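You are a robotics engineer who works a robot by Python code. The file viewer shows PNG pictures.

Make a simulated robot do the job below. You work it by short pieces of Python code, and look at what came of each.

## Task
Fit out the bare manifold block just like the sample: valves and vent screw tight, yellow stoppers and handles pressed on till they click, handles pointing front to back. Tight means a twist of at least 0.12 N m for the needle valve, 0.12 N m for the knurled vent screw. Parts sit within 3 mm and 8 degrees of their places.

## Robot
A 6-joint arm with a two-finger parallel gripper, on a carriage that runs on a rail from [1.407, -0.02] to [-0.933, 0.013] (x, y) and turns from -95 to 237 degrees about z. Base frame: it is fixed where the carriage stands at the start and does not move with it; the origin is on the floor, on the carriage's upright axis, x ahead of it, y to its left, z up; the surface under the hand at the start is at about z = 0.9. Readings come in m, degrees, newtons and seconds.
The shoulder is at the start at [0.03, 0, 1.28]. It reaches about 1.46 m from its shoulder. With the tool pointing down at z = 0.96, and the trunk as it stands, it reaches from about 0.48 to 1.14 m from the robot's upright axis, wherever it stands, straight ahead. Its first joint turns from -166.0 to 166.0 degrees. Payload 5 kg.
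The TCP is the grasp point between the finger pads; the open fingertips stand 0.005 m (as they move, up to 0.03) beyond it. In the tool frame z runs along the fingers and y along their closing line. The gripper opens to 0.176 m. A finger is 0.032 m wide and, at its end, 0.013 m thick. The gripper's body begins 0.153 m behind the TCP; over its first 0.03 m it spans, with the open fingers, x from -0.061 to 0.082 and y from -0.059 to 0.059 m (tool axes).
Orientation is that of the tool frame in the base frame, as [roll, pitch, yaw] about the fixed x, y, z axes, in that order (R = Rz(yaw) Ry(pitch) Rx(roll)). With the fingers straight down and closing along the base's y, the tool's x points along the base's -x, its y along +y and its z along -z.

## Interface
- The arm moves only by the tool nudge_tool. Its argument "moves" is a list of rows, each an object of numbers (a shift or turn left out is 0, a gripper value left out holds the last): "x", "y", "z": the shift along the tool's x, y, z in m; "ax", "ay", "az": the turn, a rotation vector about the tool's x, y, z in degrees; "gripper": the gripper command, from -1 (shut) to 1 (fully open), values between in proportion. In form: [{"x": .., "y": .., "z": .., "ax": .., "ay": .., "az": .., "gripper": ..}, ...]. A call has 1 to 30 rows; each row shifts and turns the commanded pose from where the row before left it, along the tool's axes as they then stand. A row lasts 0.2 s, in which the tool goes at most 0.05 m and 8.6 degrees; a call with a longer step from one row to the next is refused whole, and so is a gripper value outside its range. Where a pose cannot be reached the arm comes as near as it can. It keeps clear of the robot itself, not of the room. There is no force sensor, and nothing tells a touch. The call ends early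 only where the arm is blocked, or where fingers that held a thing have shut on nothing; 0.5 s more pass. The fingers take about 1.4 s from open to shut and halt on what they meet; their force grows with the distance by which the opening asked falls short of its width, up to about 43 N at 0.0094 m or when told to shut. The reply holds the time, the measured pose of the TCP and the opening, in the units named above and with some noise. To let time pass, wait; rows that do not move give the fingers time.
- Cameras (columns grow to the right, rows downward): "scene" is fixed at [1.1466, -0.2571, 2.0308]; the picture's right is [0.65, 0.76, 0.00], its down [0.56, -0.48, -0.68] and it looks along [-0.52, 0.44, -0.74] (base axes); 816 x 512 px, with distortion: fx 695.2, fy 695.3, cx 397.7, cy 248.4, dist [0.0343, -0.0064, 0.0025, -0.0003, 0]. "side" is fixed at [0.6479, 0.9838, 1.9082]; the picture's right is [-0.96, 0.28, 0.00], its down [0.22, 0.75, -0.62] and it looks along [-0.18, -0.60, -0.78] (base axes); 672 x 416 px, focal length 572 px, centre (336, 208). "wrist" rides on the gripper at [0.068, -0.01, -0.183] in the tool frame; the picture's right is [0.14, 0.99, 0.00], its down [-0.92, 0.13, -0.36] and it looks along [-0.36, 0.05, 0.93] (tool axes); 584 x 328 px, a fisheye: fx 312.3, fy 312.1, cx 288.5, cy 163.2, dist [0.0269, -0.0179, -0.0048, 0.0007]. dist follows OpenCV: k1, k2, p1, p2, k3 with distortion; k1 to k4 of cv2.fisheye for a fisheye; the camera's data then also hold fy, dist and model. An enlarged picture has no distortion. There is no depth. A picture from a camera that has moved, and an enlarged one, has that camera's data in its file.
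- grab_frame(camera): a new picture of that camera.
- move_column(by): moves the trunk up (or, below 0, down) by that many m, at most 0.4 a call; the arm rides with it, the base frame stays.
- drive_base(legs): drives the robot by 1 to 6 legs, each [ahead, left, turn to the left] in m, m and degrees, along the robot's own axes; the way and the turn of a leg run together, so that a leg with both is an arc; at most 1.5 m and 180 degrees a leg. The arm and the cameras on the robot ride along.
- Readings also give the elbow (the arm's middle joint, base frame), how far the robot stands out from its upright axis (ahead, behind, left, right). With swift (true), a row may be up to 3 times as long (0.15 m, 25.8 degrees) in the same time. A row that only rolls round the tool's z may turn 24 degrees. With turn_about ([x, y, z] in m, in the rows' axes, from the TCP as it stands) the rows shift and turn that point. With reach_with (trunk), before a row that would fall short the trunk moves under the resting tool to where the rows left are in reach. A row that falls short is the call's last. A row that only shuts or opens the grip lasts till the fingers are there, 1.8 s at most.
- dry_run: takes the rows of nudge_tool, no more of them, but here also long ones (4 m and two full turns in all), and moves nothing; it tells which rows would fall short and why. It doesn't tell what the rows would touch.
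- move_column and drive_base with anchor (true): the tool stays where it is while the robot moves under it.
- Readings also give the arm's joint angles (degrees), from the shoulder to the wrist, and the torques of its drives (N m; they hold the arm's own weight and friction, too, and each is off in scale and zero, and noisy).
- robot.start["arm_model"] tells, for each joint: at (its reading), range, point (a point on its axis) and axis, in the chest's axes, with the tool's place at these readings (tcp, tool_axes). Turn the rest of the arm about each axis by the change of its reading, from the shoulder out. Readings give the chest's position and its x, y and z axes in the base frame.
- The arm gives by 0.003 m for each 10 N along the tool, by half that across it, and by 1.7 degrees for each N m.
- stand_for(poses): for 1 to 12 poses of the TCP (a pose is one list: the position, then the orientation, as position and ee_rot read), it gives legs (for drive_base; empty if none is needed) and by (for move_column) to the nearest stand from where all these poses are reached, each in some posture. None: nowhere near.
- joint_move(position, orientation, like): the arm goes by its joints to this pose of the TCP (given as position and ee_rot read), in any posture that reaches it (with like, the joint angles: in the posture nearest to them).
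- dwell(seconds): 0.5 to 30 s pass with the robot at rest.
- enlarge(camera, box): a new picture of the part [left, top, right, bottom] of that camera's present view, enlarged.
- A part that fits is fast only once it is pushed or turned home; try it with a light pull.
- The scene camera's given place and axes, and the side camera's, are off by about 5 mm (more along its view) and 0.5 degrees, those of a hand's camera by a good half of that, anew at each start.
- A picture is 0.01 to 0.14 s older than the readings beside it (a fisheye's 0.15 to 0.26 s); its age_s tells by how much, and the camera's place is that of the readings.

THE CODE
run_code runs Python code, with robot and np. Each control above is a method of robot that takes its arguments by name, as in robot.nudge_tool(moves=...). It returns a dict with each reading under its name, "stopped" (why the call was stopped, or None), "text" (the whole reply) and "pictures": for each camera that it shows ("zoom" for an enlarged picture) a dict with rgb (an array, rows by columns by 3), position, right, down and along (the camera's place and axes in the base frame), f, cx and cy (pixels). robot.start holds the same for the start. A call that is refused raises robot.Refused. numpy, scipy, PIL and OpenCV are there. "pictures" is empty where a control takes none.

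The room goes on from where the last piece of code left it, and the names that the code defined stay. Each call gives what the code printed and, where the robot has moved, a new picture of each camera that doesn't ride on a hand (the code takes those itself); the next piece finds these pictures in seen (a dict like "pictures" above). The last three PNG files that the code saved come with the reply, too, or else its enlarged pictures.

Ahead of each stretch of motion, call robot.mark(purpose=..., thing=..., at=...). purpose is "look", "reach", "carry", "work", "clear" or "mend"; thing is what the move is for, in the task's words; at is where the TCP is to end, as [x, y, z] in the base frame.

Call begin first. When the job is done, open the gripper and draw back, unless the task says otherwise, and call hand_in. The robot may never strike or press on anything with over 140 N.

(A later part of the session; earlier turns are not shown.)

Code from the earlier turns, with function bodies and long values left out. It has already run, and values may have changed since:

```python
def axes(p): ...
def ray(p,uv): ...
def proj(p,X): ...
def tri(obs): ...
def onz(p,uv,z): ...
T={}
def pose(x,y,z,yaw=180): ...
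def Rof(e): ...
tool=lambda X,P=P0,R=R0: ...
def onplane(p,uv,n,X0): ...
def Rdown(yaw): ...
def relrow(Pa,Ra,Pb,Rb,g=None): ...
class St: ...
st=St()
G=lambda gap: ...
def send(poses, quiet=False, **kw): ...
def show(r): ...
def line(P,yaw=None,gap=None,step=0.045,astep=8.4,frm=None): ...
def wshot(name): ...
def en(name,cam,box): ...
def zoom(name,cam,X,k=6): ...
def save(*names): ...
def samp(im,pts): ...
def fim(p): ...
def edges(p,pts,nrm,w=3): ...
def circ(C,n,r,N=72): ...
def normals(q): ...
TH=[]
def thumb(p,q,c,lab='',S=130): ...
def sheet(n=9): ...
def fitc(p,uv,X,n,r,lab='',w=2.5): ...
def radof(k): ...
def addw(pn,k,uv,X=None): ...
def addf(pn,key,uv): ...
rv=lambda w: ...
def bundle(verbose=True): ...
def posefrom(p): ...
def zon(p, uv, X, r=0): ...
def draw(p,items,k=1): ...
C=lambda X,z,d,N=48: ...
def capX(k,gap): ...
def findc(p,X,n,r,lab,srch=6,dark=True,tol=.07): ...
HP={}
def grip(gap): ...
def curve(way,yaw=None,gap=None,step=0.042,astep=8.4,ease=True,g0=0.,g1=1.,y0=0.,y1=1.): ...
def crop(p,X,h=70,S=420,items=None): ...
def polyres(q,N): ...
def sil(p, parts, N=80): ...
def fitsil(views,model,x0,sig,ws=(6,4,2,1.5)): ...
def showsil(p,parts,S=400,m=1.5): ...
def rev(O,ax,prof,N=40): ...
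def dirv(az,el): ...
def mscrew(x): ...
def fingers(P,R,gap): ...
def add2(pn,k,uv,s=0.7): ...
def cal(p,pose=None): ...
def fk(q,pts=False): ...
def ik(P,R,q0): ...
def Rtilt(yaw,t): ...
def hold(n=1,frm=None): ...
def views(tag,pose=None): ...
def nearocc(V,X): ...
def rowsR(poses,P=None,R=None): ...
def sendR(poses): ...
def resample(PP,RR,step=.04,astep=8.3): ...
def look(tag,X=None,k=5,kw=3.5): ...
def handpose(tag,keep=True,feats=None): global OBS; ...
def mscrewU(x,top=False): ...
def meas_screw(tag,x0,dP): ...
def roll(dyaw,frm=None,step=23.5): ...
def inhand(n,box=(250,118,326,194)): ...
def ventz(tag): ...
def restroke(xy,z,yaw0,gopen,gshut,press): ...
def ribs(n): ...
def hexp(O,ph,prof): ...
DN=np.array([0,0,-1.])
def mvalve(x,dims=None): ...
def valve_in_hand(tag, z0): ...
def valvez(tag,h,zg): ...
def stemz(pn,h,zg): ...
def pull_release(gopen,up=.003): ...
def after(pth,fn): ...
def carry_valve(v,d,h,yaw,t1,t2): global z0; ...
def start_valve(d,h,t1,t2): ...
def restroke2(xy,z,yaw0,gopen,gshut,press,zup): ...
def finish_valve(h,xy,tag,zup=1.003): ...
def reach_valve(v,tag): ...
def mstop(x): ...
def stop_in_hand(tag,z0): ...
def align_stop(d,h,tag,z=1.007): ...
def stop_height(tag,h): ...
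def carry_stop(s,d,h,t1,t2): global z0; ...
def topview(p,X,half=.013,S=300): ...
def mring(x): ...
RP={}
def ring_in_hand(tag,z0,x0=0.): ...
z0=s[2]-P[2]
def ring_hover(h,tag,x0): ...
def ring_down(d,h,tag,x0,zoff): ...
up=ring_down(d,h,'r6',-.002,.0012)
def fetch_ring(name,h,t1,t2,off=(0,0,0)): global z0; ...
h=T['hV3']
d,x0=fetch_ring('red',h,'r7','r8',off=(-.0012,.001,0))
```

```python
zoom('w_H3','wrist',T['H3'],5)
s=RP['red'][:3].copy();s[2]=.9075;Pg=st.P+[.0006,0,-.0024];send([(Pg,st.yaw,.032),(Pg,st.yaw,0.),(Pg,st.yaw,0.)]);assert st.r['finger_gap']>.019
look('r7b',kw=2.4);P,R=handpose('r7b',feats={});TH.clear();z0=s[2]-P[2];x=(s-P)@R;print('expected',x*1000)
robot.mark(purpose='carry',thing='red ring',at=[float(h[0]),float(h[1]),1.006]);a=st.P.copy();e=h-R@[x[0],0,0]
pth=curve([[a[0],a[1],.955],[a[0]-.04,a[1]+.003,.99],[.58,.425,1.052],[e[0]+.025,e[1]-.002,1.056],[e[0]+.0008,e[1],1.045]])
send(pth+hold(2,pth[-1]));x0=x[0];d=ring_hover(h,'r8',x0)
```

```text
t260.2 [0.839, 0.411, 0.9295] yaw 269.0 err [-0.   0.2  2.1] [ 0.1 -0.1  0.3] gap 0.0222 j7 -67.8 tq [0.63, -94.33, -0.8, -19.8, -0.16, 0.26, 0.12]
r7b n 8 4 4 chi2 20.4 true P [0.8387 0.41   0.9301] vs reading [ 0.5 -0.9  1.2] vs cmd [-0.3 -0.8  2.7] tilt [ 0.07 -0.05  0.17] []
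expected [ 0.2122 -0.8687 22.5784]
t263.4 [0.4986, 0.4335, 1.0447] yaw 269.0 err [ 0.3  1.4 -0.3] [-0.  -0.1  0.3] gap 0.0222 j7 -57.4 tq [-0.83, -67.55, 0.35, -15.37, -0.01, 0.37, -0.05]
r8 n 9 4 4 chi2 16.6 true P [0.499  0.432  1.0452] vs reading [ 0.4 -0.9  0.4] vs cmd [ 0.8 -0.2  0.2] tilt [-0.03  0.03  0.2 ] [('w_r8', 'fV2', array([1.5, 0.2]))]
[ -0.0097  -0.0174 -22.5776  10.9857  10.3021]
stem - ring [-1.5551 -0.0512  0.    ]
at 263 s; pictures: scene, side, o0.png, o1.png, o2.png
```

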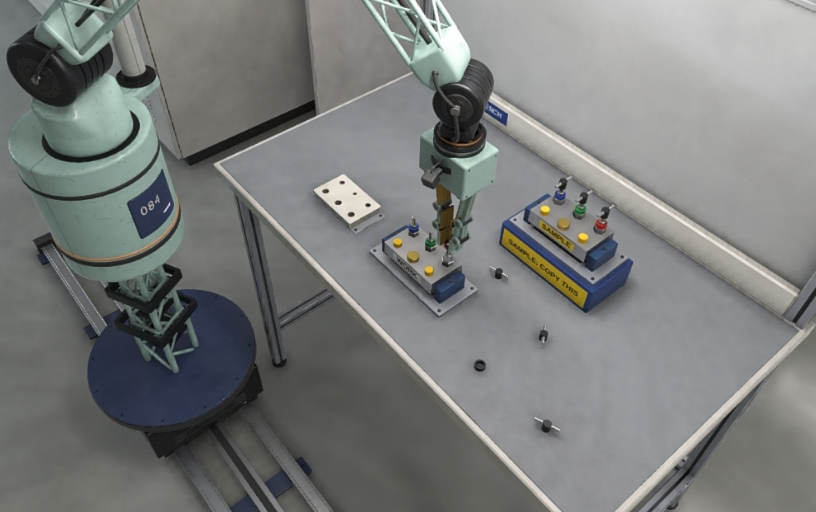

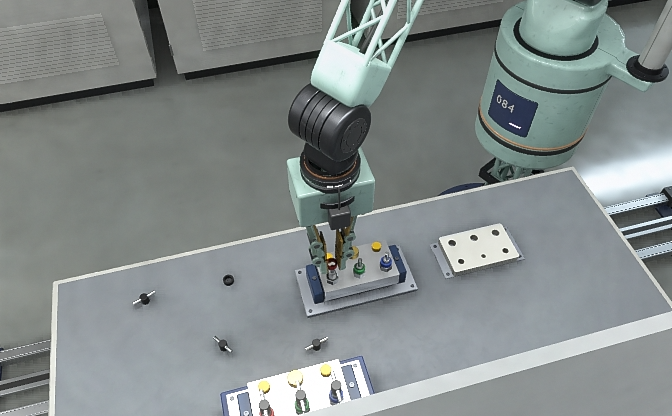

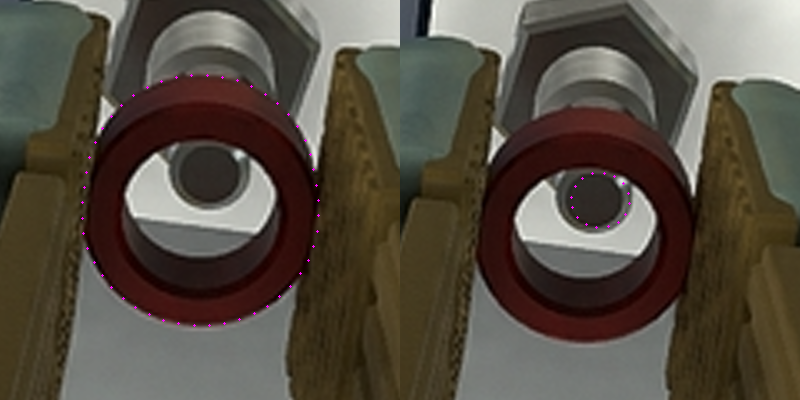

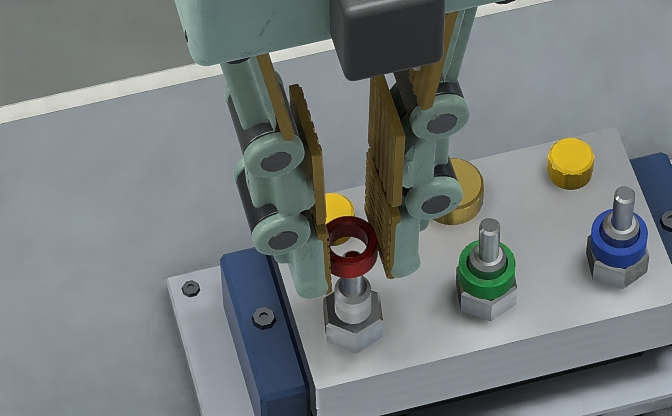

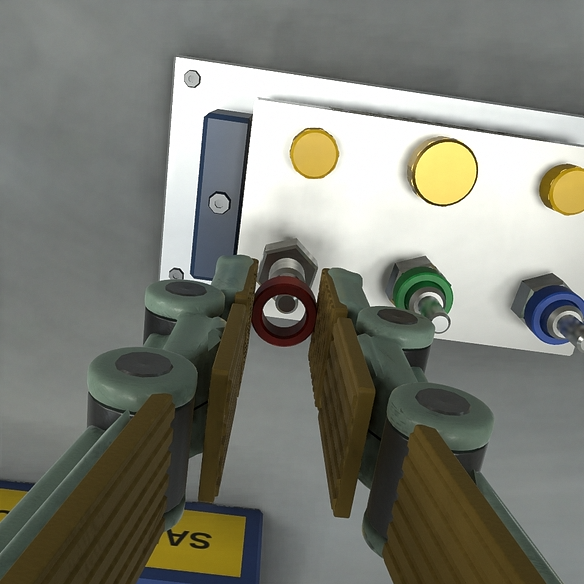

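```python
up=ring_down(d+[.0002,0,0],h,'r9',0,.0006)
def mhandle(x,dims=None):
    r,hh,rb,L,zb=x[4:9] if dims is None else dims;O=np.array(x[:3]);u=dirv(x[3],0)
    return [rev(O,DN,[(0,r-.001),(.001,r),(hh-.001,r),(hh,r-.001)]),rev(O+DN*zb,u,[(-L,rb),(L,rb)],16)]
HD={};ims=[]
for k,p,e1,e2 in [('H1','sd_loose',(568,311),(633,279)),('H2','sd_loose',(288,275),(341,320)),('H3','sd_loose',(40,172),(106,137)),('sH2','sc_sample',(447,123),(501,88))]:
    q=[onz(cal(p),e,T[k][2]-.005) for e in(e1,e2)];az=np.degrees(np.arctan2(*(q[1]-q[0])[1::-1]))%180
    if k=='sH2': V=[cal('sc_sample6'),cal('sd_sample')]
    else: zoom('sc_'+k,'scene',T[k],7);zoom('sd_'+k,'side',T[k],7);V=[cal('sc_'+k),cal('sd_'+k)]
    x=fitsil(V,mhandle,list(T[k])+[az,.008,.020,.003,.0235,.005],[.001,.001,.001,3,.0005,.001,.0005,.001,.001],ws=(5,3,2,1.5));HD[k]=x;print(k,az,x*([1000]*3+[1]+[1000]*5));ims+=[showsil(p,mhandle(x),300,1.2) for p in V]
save(np.vstack([np.hstack(ims[:4]),np.hstack(ims[4:])]),'sd_r9')
```

```text
t265.1 [0.4964, 0.4331, 1.0059] yaw 269.0 err [-0.5  1.   0.4] [-0.  -0.2  0.3] gap 0.0222 j7 -57.1 tq [-0.72, -69.35, 0.89, -14.98, 0.35, 0.2, 0.08]
r9 n 8 4 4 chi2 12.1 true P [0.4971 0.4324 1.0061] vs reading [ 0.5 -0.3  0.4] vs cmd [0.2 0.3 0.6] tilt [-0.03 -0.11  0.19] []
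[ -0.0148  -0.0593 -22.5776  10.9887  10.3024] ring above hex 0.030014284038960837
H1 11.667452322697244 [557.1244 528.807  917.2807  12.062    8.0305  20.2423   2.4177  23.4318   6.4621]
H2 124.22590460107114 [725.5544 480.4835 917.3987 124.9262   7.9217  20.7125   3.1198  23.13     5.1587]
H3 18.064839231261146 [859.3537 337.8093 917.4254  18.0599   7.9637  20.5094   2.317   23.0929   6.1724]
sH2 88.76098030973634 [ 617.3311  680.0319 1089.7574   88.7527    7.8943   20.4518    2.7225   23.2385    5.6236]
at 265 s; pictures: scene, side, o2.png, o0.png, o1.png
```

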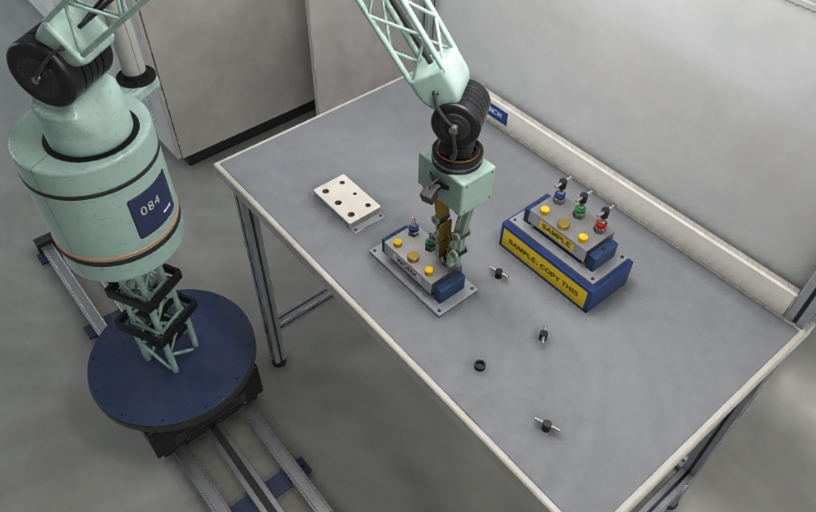

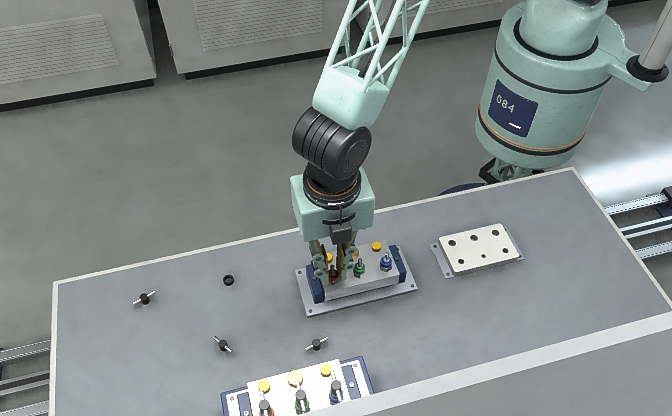

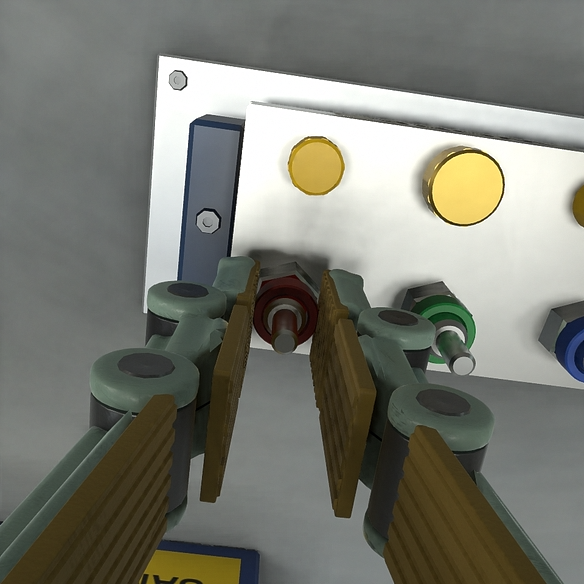

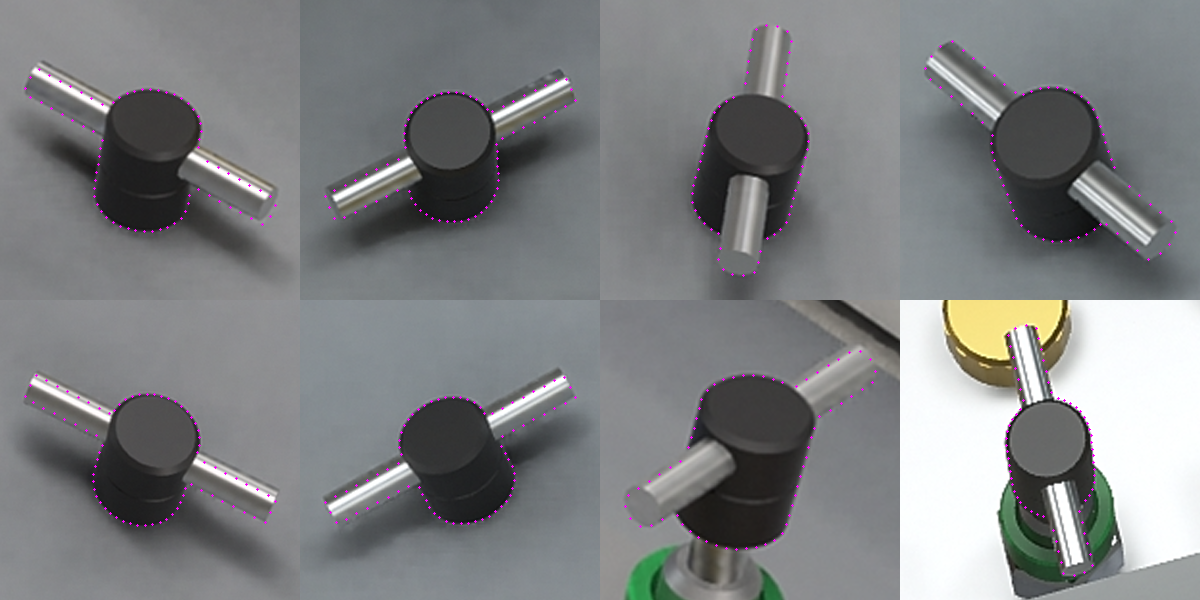

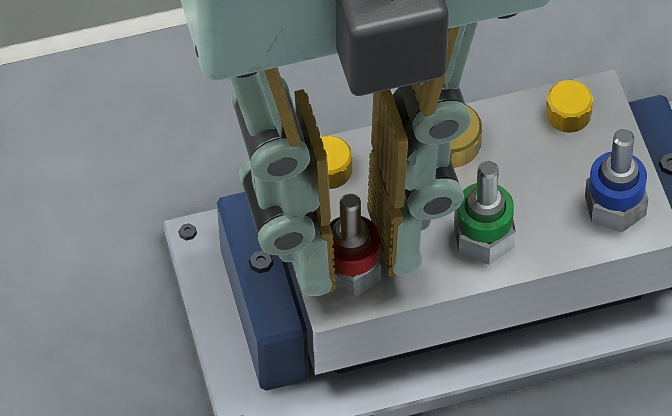

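```python
p=cal('sc_sample');e1,e2=onz(p,(185,268),.897),onz(p,(479,502),.897);print('plinth front',e1,e2);assert min(e1[1],e2[1])>.583
HDIM=(.00797,.0203,.003,.0232,.0052)
def handle_in_hand(tag,z0,x0=0.,y0=0.):
    p=cal('w_'+tag,(np.zeros(3),Rdown(0)))
    x=fitsil([p],lambda x:mhandle(x,HDIM),[x0,y0,z0,0],[.001,.0005,.00005,2],ws=(5,3,2,1.5));return x,showsil(p,mhandle(x,HDIM),400,1.2)
def reach_handle(k,yaw,way,tag,off=(0,0,0)):
    s=HD[k][:3].copy();s[2]=.9174;g=s+off;a=st.P.copy()
    robot.mark(purpose='reach',thing='handle',at=[float(s[0]),float(s[1]),0.9313])
    pth=curve(way(a,g)+[[g[0],g[1],.965],[g[0],g[1],.9305+off[2]]],yaw=yaw,gap=.028,g0=.3,g1=.35,y0=.2,y1=.82,astep=8.5)
    send(pth+hold(2,pth[-1]))
    look(tag,kw=2.4);P,R=handpose(tag,feats={});TH.clear();x=(s-P)@R;xb,ib=handle_in_hand(tag,-x[2],x[0],-x[1]);print('expected',x*1000,'seen',xb*[1000,-1000,-1000,1]);save(ib,'sc_'+tag,'w_'+tag);return s,x
send([(st.P.copy(),st.yaw,.032)],quiet=True)
s,x=reach_handle('H1',192,lambda a,g:[[a[0],a[1],1.038],[a[0]+.015,a[1]+.025,1.048],[g[0]-.006,g[1]-.012,1.005]],'h1')
```

```text
plinth front [0.4917 0.5999 0.897 ] [0.7397 0.5969 0.897 ]
t269.6 [0.557, 0.5302, 0.9317] yaw 192.0 err [-0.1  1.4  1.2] [-0.  -0.   0.1] gap 0.0277 j7 22.8 tq [-0.52, -80.37, 0.4, -15.24, -0.1, 0.15, -0.05]
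h1 n 4 4 0 chi2 4.6 true P [0.5571 0.5298 0.931 ] vs reading [ 0.1 -0.8 -0.7] vs cmd [-0.1  1.   0.5] tilt [ 0.03 -0.01  0.16] []
expected [ 0.1694 -1.029  13.5969] seen [ 0.662  -0.6423 13.5986 -0.4278]
at 270 s; pictures: scene, side, o0.png, o1.png, o2.png
```

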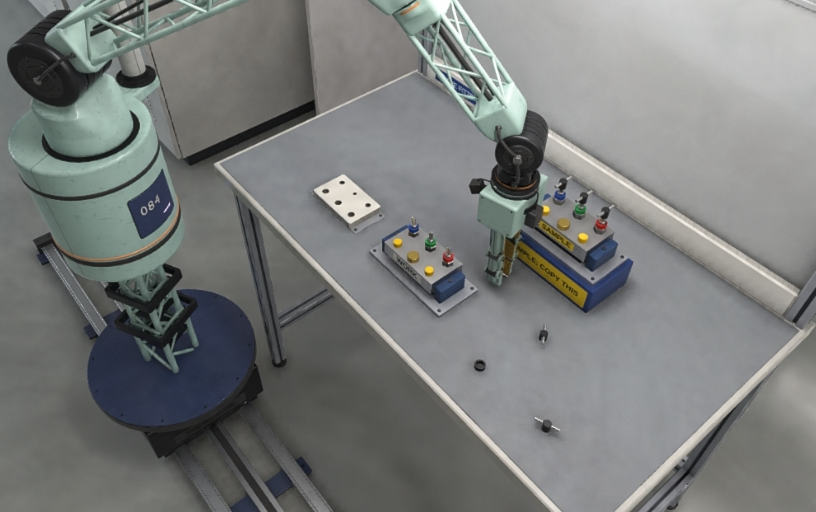

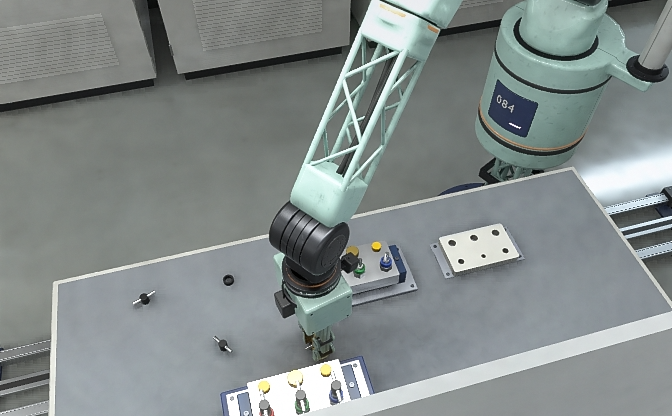

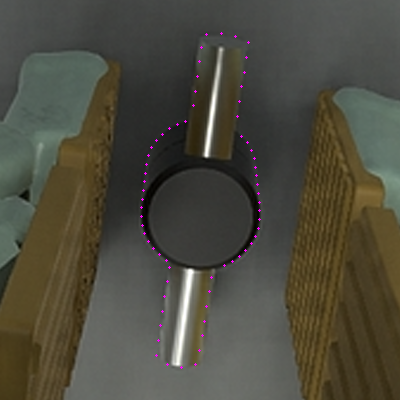

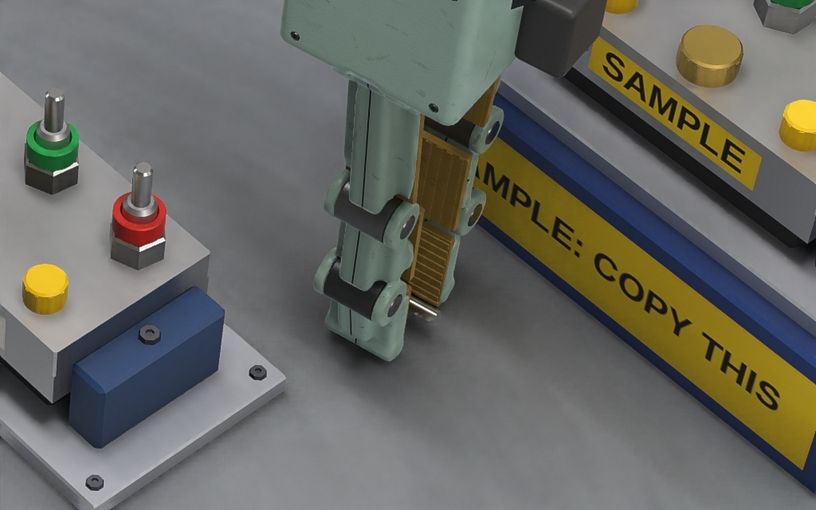

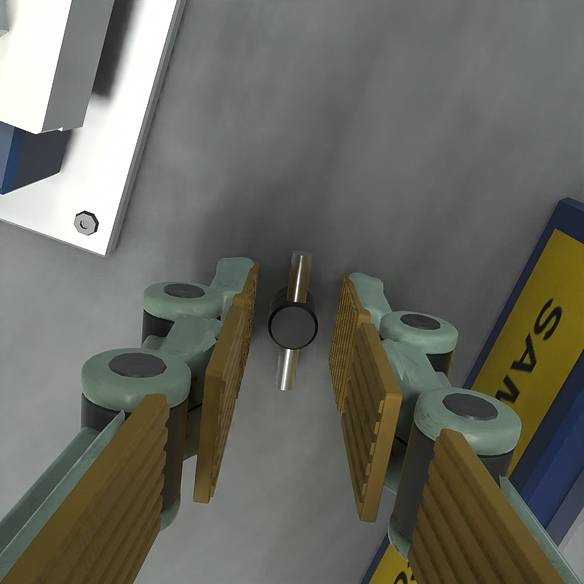

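```python
def mhandleT(x):
    Rr=rv(np.radians([x[4],x[5],0]));c=np.array(x[:3]);return [(q-c)@Rr.T+c for q in mhandle(x,HDIM)]
def handle_meas(h,tag,xt):
    look(tag,kw=2.4);P,R=handpose(tag,feats={});TH.clear();X=P+R@[xt[0],0,xt[2]]
    zoom('w_z','wrist',X,6);zoom('sd_z','side',X,9);zoom('sc_z','scene',X,9)
    V=[cal(n,(P,R)) for n in('w_z','sd_z','sc_z')];F=fingers(P,R,st.r['finger_gap']);V[1]['occ']=F[:3];V[2]['occ']=F[:3]
    x=fitsil(V,mhandleT,list(X)+[st.yaw,0,0],[.0005,.001,.001,2,1,.3],ws=(8,5,3,2))
    bot=x[:3]+rv(np.radians([x[4],x[5],0]))@[0,0,-.0203];d=h-bot;d[2]=0
    print('handle',np.round((x[:3]-h)*1000,2),'az %.1f'%(x[3]%180),'tilt',np.round(x[4:],1),'in tool',np.round((x[:3]-P)@R*1000,2),'stem - socket',np.round(d*1000,2))
    save(np.hstack([showsil(p,mhandleT(x),400,1.4) for p in V]),np.hstack([crop(p,h+[0,0,.05],p['f']*.018/np.linalg.norm(p['position']-h-[0,0,.05]),400,[C(h,h[2]+.049,.008,16),C(h,h[2]+.028,.014,16)]) for p in V]),'sd_'+tag);return d,x
def carry_handle(s,xt,h,way,tag,off=(0,0)):
    send([(st.P.copy(),st.yaw,0.)]*2);assert st.r['finger_gap']>.014
    robot.mark(purpose='carry',thing='handle',at=[float(h[0]),float(h[1]),1.038]);a=st.P.copy();e=h-Rdown(269)@[xt[0],0,0]+[off[0],off[1],0]
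    pth=curve([[a[0],a[1],.96]]+way(a,e)+[[e[0],e[1],1.048]],yaw=269,y0=.1,y1=.85,astep=8.5)
    send(pth+hold(2,pth[-1]));return handle_meas(h,tag,xt)
h=T['hV1'];xt=np.array([.0005,0,x[2]])
d,xh=carry_handle(s,xt,h,lambda a,e:[[a[0]-.018,a[1]-.008,1.01],[.46,.485,1.058],[e[0]+.012,e[1]+.01,1.058]],'h2',off=(.0005,0))
```

```text
t270.6 [0.5569, 0.5302, 0.932] yaw 192.0 err [-0.2  1.4  1.5] [0.1 0.  0.2] gap 0.0162 j7 22.8 tq [-0.29, -78.36, -0.16, -15.02, -0.09, 0.17, 0.18]
t273.8 [0.3889, 0.435, 1.0498] yaw 269.0 err [-1.   0.9  1.8] [0.1 0.1 0.3] gap 0.0162 j7 -53.1 tq [0.34, -61.31, -0.39, -13.67, -0.2, 0.19, 0.04]
h2 n 8 4 4 chi2 15.8 true P [0.3905 0.4334 1.0493] vs reading [ 1.1 -0.7  0.4] vs cmd [ 0.7 -0.7  1.3] tilt [0.12 0.12 0.24] []
handle [ 0.97 -0.03 75.54] az 90.3 tilt [-0.5 -0.3] in tool [-0.1   0.17 14.41] stem - socket [-1.06  0.2   0.  ]
at 274 s; pictures: scene, side, o0.png, o1.png, o2.png
```

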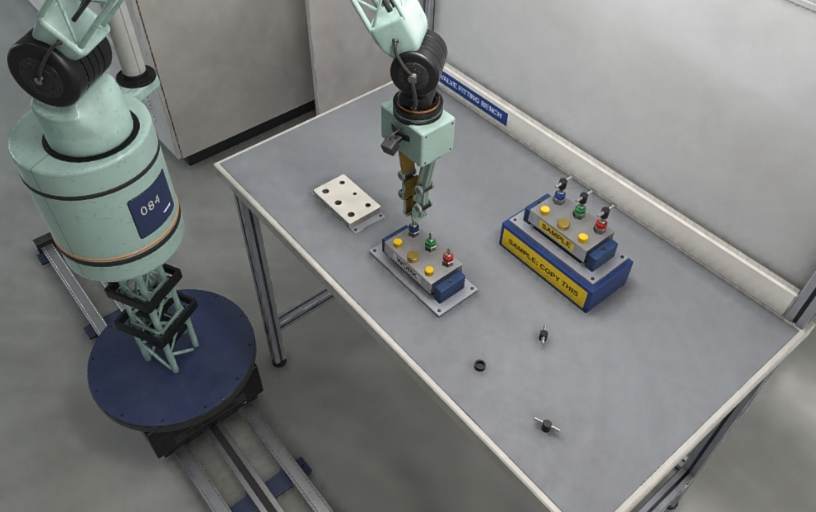

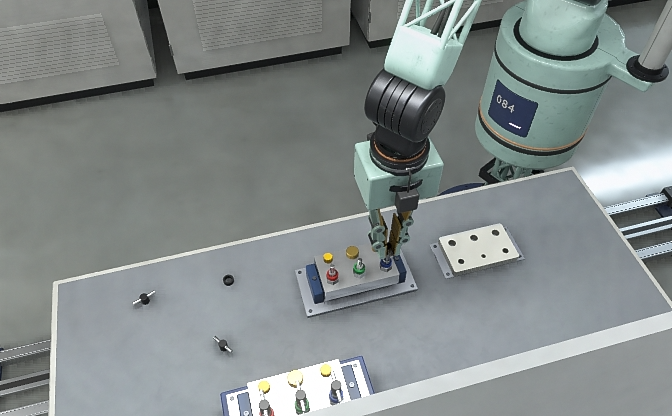

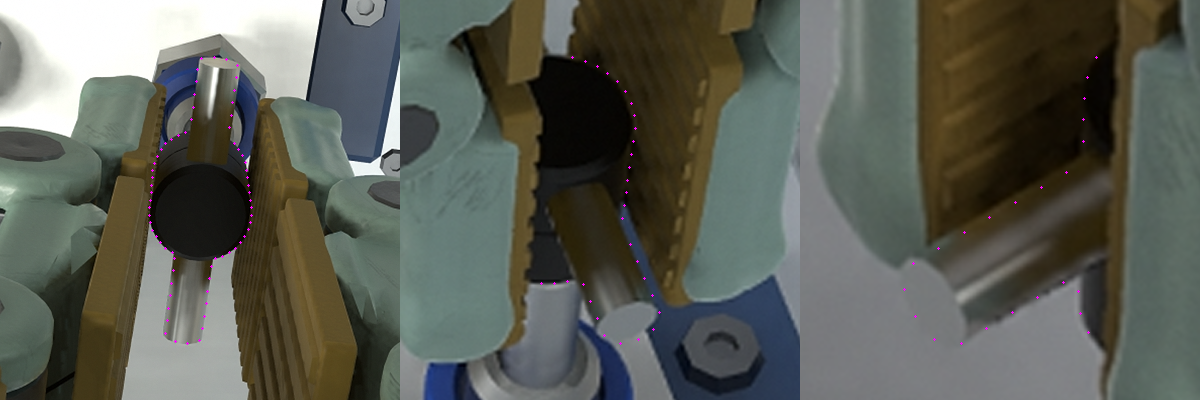

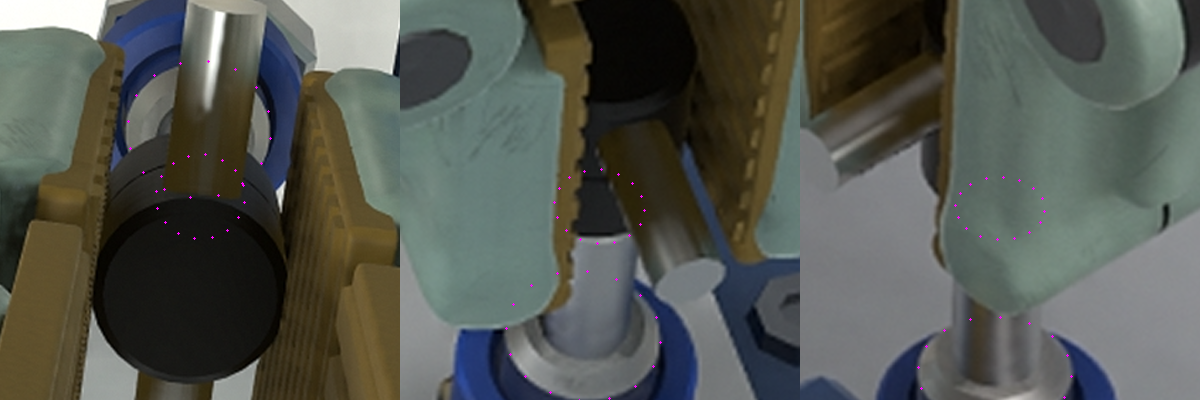

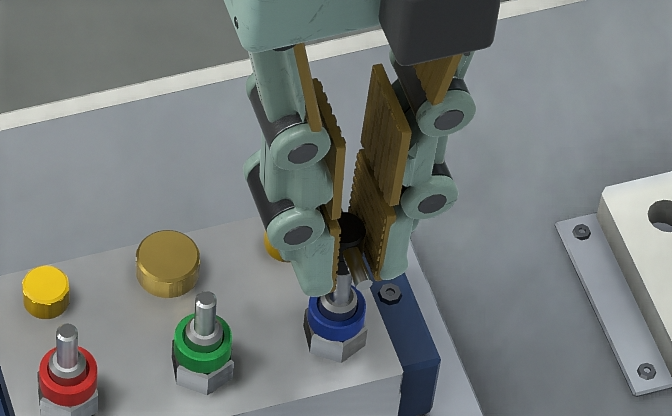

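```python
def handle_start(d,h,xh,tag,xt):
    Pn=st.P+d;drop=xh[2]-h[2]-.066
    pth=[(Pn+[0,0,-drop*f],st.yaw,0.) for f in(.2,.4,.7,1)];send(pth+hold(2,pth[-1]));return handle_meas(h,tag,xt)
xt=np.array([0,0,.0142]);d,xh=handle_start(d+[0,.00015,0],h,xh,'h3',xt)
```

```text
t275.0 [0.3901, 0.4343, 1.0408] yaw 269.0 err [ 1.3 -0.1  2.3] [ 0.1 -0.   0.3] gap 0.0162 j7 -52.9 tq [-1.14, -57.09, -0.74, -12.49, -0.03, -0.2, 0.16]
h3 n 8 4 4 chi2 8.8 true P [0.3894 0.4341 1.0418] vs reading [ 0.2 -0.2  0.7] vs cmd [ 0.6 -0.4  3.4] tilt [0.1  0.09 0.22] []
handle [-0.14  0.65 68.  ] az 90.2 tilt [-1.1 -0.2] in tool [-0.16  0.14 14.46] stem - socket [ 0.08 -0.27  0.  ]
at 275 s; pictures: scene, side, o0.png, o1.png, o2.png
```

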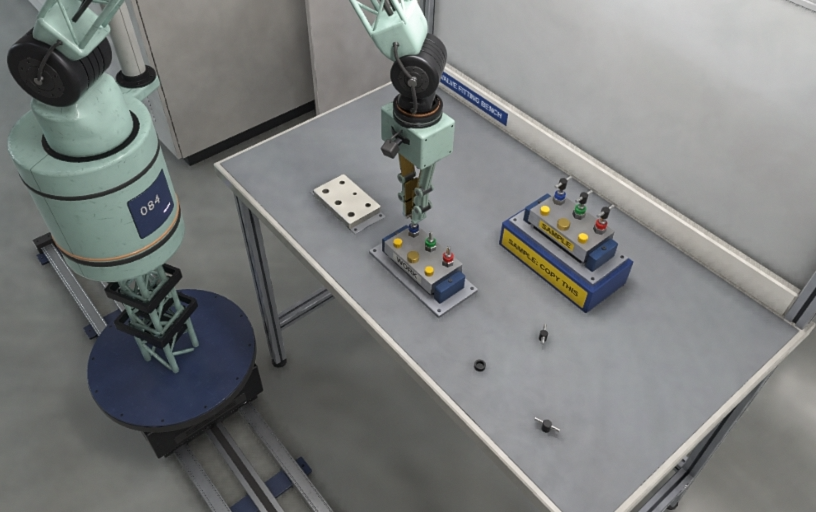

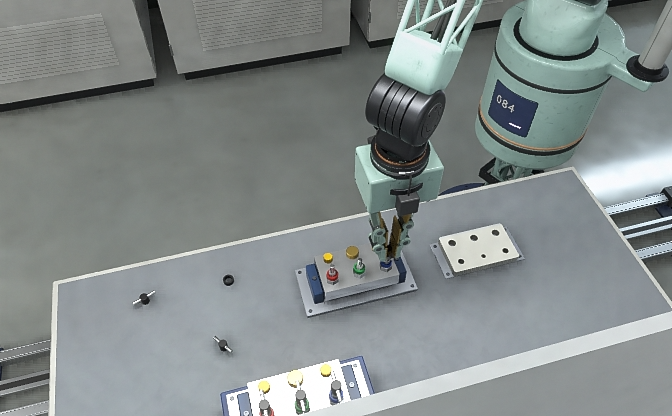

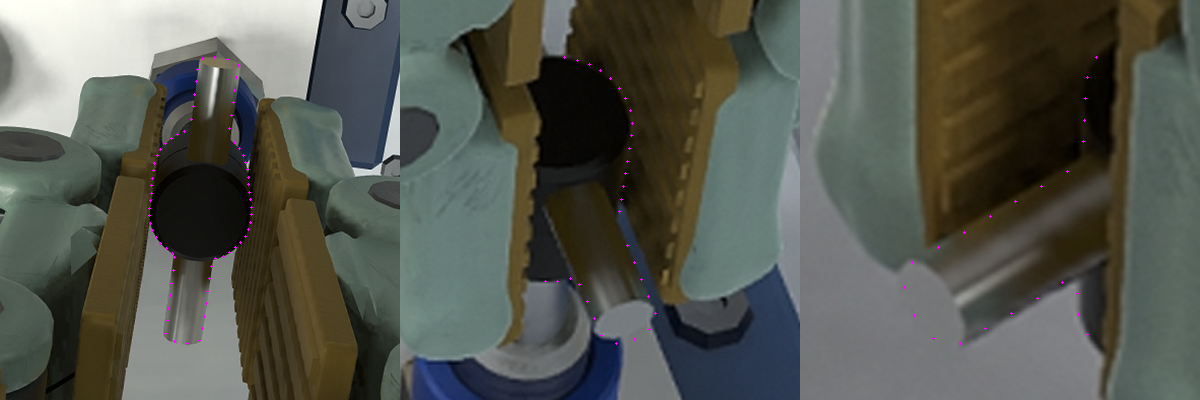

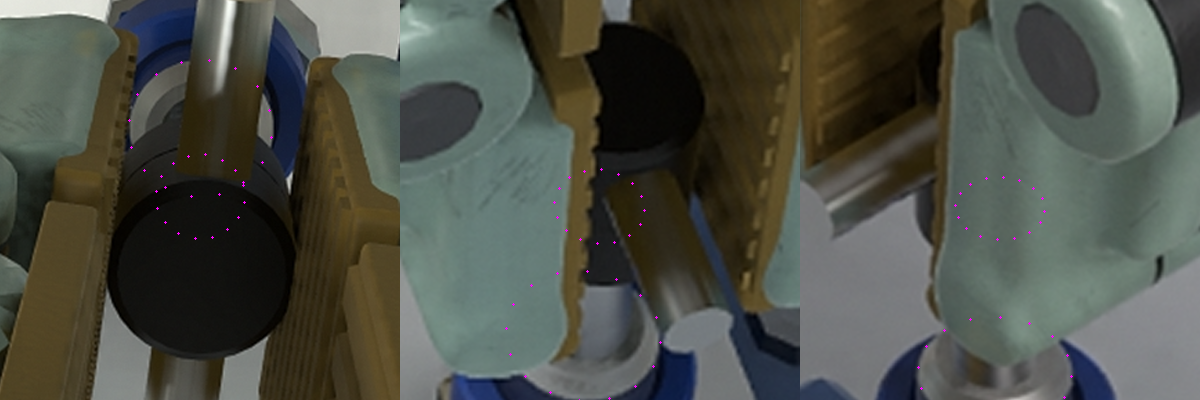

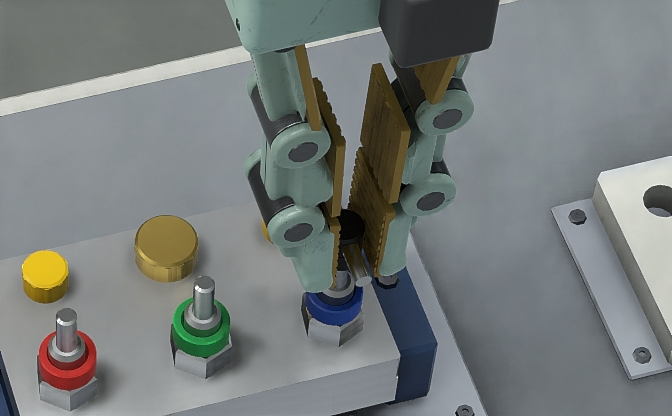

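```python
robot.mark(purpose='work',thing='handle',at=[float(h[0]),float(h[1]),1.034])
Pn=st.P+[0,-.0003,0];zn=1.0328
pth=[(np.array([Pn[0],Pn[1],zn+dz]),st.yaw,0.) for dz in(.0025,-.001,-.004,-.007)];send(pth+hold(1,pth[-1]))
d,xh=handle_meas(h,'h4',xt)
```

```text
t276.1 [0.3883, 0.4353, 1.0339] yaw 269.0 err [-0.5  1.2  8.1] [ 0.1 -0.1  0.2] gap 0.0162 j7 -52.8 tq [-1.53, -49.52, -0.92, -9.42, 0.37, -0.26, -0.02]
h4 n 8 4 4 chi2 12.4 true P [0.3893 0.4337 1.034 ] vs reading [ 0.6 -1.2 -0. ] vs cmd [ 0.4 -0.4  8.2] tilt [ 0.15 -0.07  0.14] []
handle [-0.19  0.3  60.19] az 90.2 tilt [-0.9 -0.2] in tool [-0.15  0.1  14.4 ] stem - socket [0.11 0.03 0.  ]
at 276 s; pictures: scene, side, o0.png, o1.png, o2.png
```

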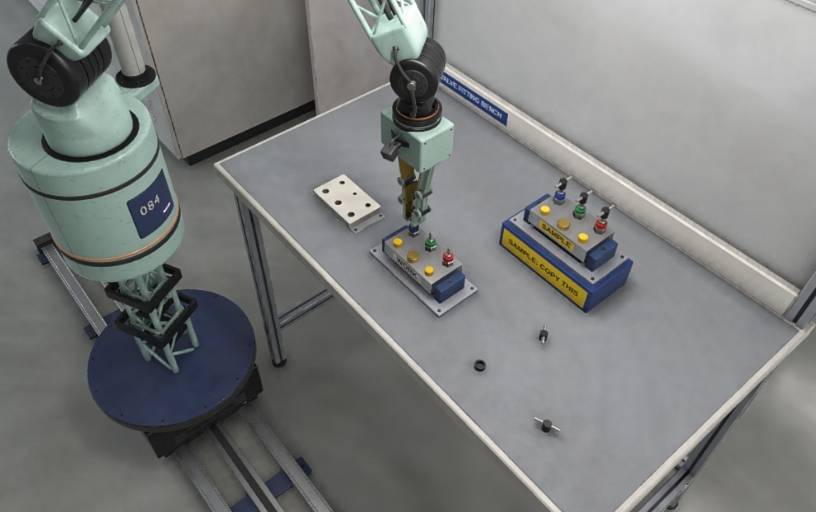

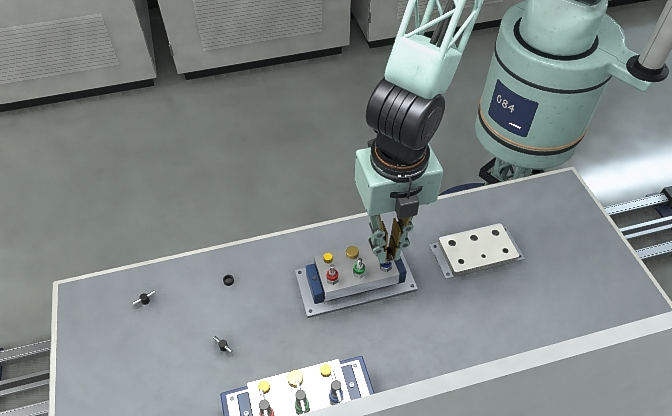

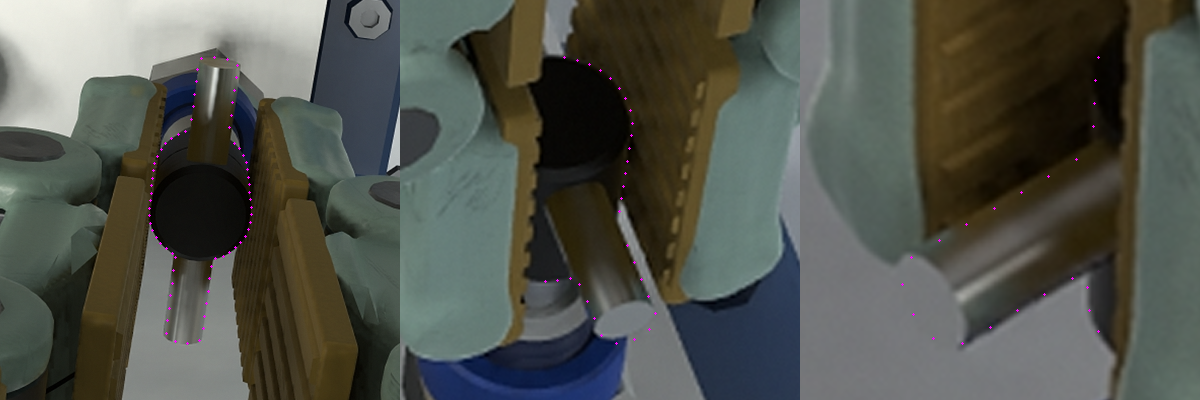

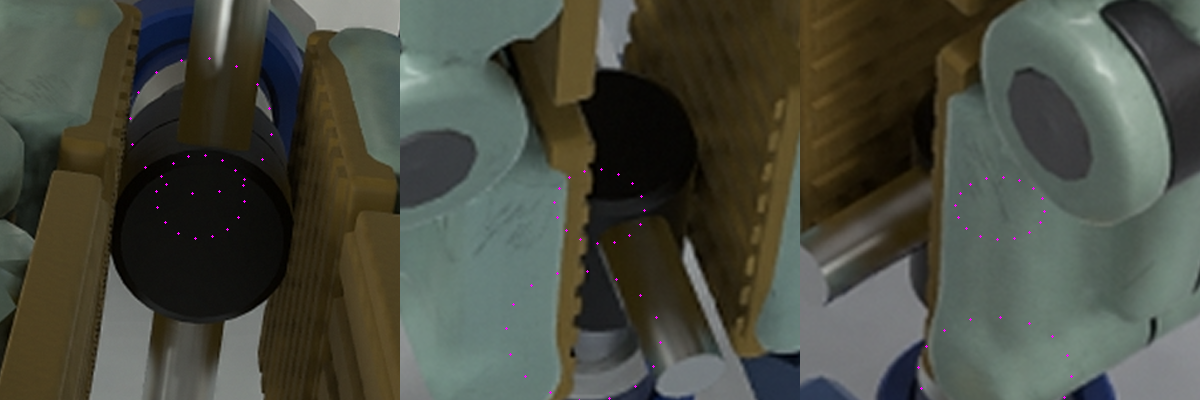

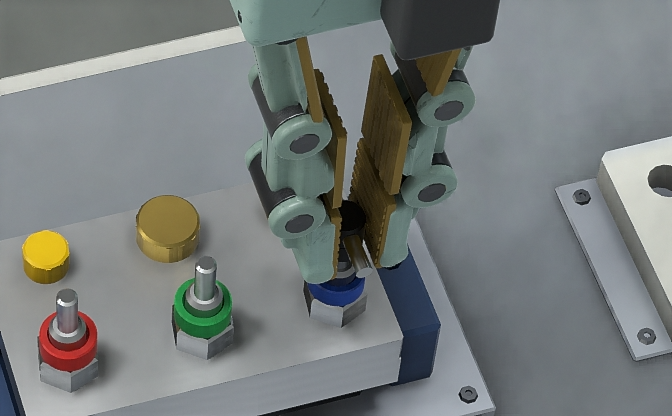

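```python
def handle_pull(h,zn,tag,tag0):
    Pn=st.P.copy();pth=[(np.array([Pn[0],Pn[1],zn+dz]),st.yaw,0.) for dz in(-.001,.0022,.0022)];send(pth)
    look(tag,kw=2.4);P,R=handpose(tag,feats={});TH.clear();rise=(P[2]-HP[tag0][0][2])*1000;print('rose in pull, mm',round(rise,2))
    if rise<0.45:
        a=np.array([Pn[0],Pn[1],zn]);send([(a,st.yaw,.028)]*2);return True
    return False
print(handle_pull(h,zn,'h5','h4'))
```

```text
t276.8 [0.3883, 0.4354, 1.0339] yaw 269.0 err [-0.5  1.3 -1.1] [ 0.1 -0.   0.2] gap 0.0162 j7 -52.7 tq [-2.62, -66.57, 0.45, -14.79, 0.54, 0.29, 0.09]
h5 n 8 4 4 chi2 12.4 true P [0.3893 0.4338 1.034 ] vs reading [ 0.6 -1.2 -0. ] vs cmd [ 0.5 -0.4 -1. ] tilt [0.11 0.01 0.14] []
rose in pull, mm 0.0
t277.6 [0.3872, 0.4348, 1.0339] yaw 269.0 err [-1.6  0.7  1.1] [ 0.1 -0.   0.2] gap 0.0278 j7 -52.7 tq [1.28, -62.46, 0.35, -12.77, 0.01, 0.26, 0.11]
True
at 278 s; pictures: scene, side, o0.png, o1.png, o2.png
```

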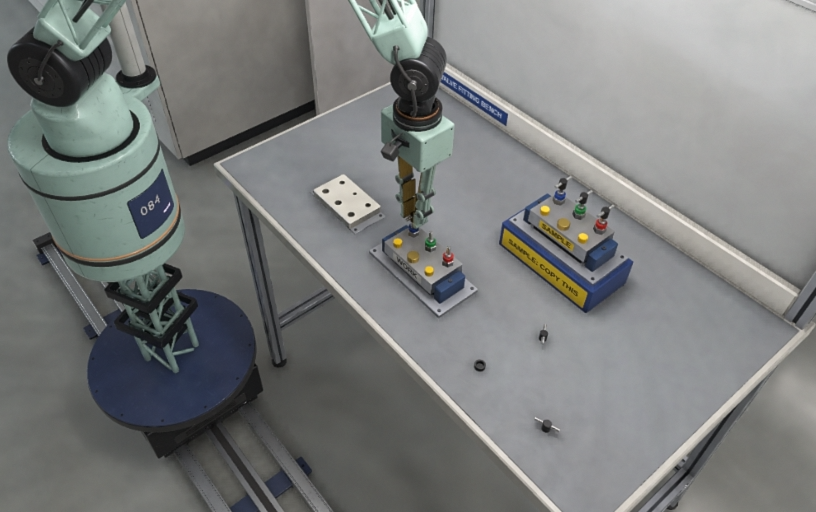

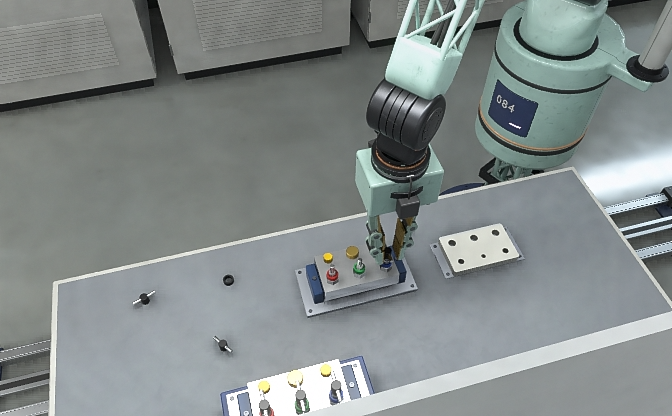

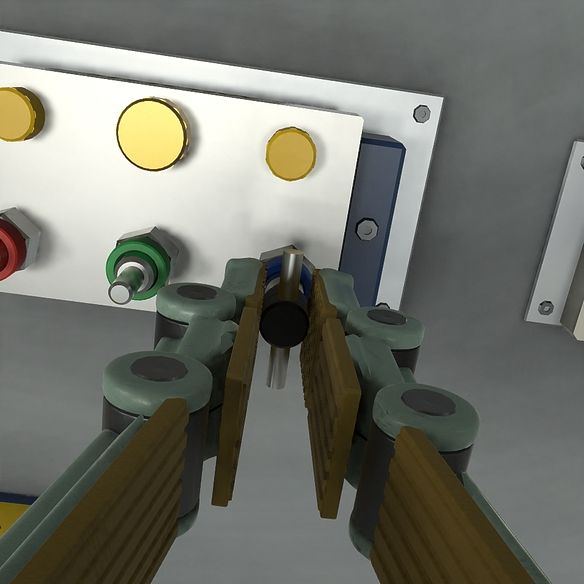

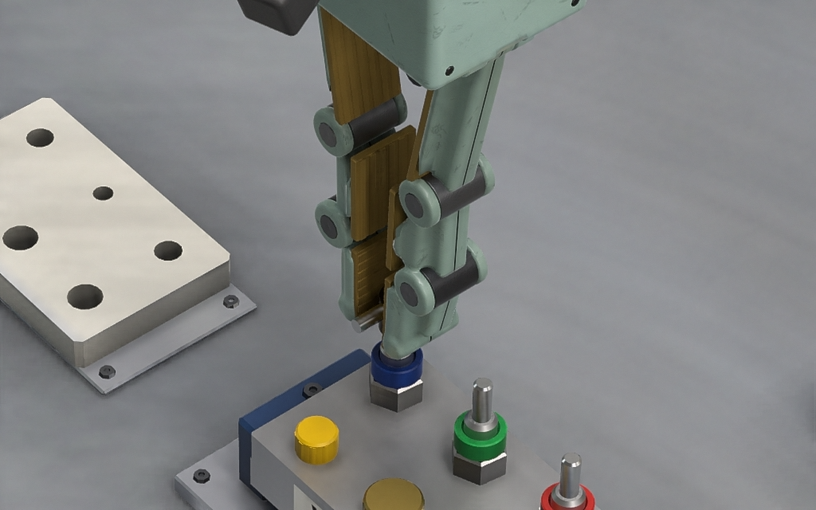

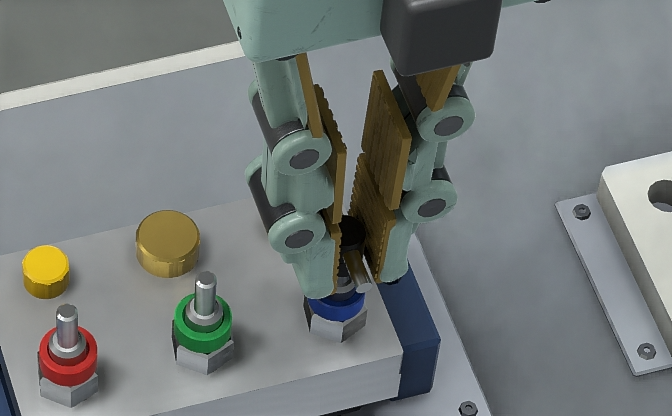

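```python
s,x=reach_handle('H2',304.6,lambda a,g:[[a[0],a[1],1.054],[a[0]+.03,a[1]+.004,1.064],[.56,.457,1.05],[g[0]-.03,g[1]-.004,.995]],'h6',off=(-.0005,.0005,-.0005))
assert abs(x[0])<.003 and abs(x[1])<.003 and .011<x[2]<.017
h=T['hV2'];xt=np.array([x[0],0,x[2]+.0004])
d,xh=carry_handle(s,xt,h,lambda a,e:[[a[0]-.03,a[1]-.005,.995],[.56,.453,1.055],[e[0]+.025,e[1]+.004,1.059]],'h7',off=(-.0005,.0004))
```

```text
t280.9 [0.7238, 0.4835, 0.9304] yaw 304.6 err [-1.3  2.5  0.4] [-0.   0.   0.2] gap 0.0278 j7 -97.4 tq [1.37, -88.2, 0.04, -19.1, -0.17, -0.01, 0.16]
h6 n 8 4 4 chi2 4.5 true P [0.7245 0.4819 0.931 ] vs reading [ 0.3 -0.8  0.2] vs cmd [-0.6  0.9  1. ] tilt [0.02 0.07 0.18] []
expected [ 1.7542 -0.0872 13.6143] seen [ 1.9504 -0.3004 13.6142  0.1708]
t281.9 [0.7238, 0.4834, 0.9305] yaw 304.6 err [-1.3  2.4  0.5] [-0.   0.   0.2] gap 0.0158 j7 -97.4 tq [0.72, -87.1, -0.12, -19.07, -0.05, 0.06, 0.12]
t284.7 [0.4418, 0.4372, 1.0481] yaw 269.0 err [-1.1  2.3  0.1] [-0.1  0.1 -0. ] gap 0.0158 j7 -54.7 tq [0.87, -64.89, 0.02, -13.18, -0.09, 0.34, 0.11]
h7 n 8 4 4 chi2 9.1 true P [0.4427 0.4352 1.0479] vs reading [ 0.1 -1.   0.1] vs cmd [-0.3  0.3 -0.1] tilt [-0.06  0.08 -0.02] []
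handle [-0.82  1.13 74.61] az 89.9 tilt [-1.  0.] in tool [ 1.27  0.06 13.9 ] stem - socket [ 0.83 -0.77  0.  ]
at 285 s; pictures: scene, side, o0.png, o1.png, o2.png
```

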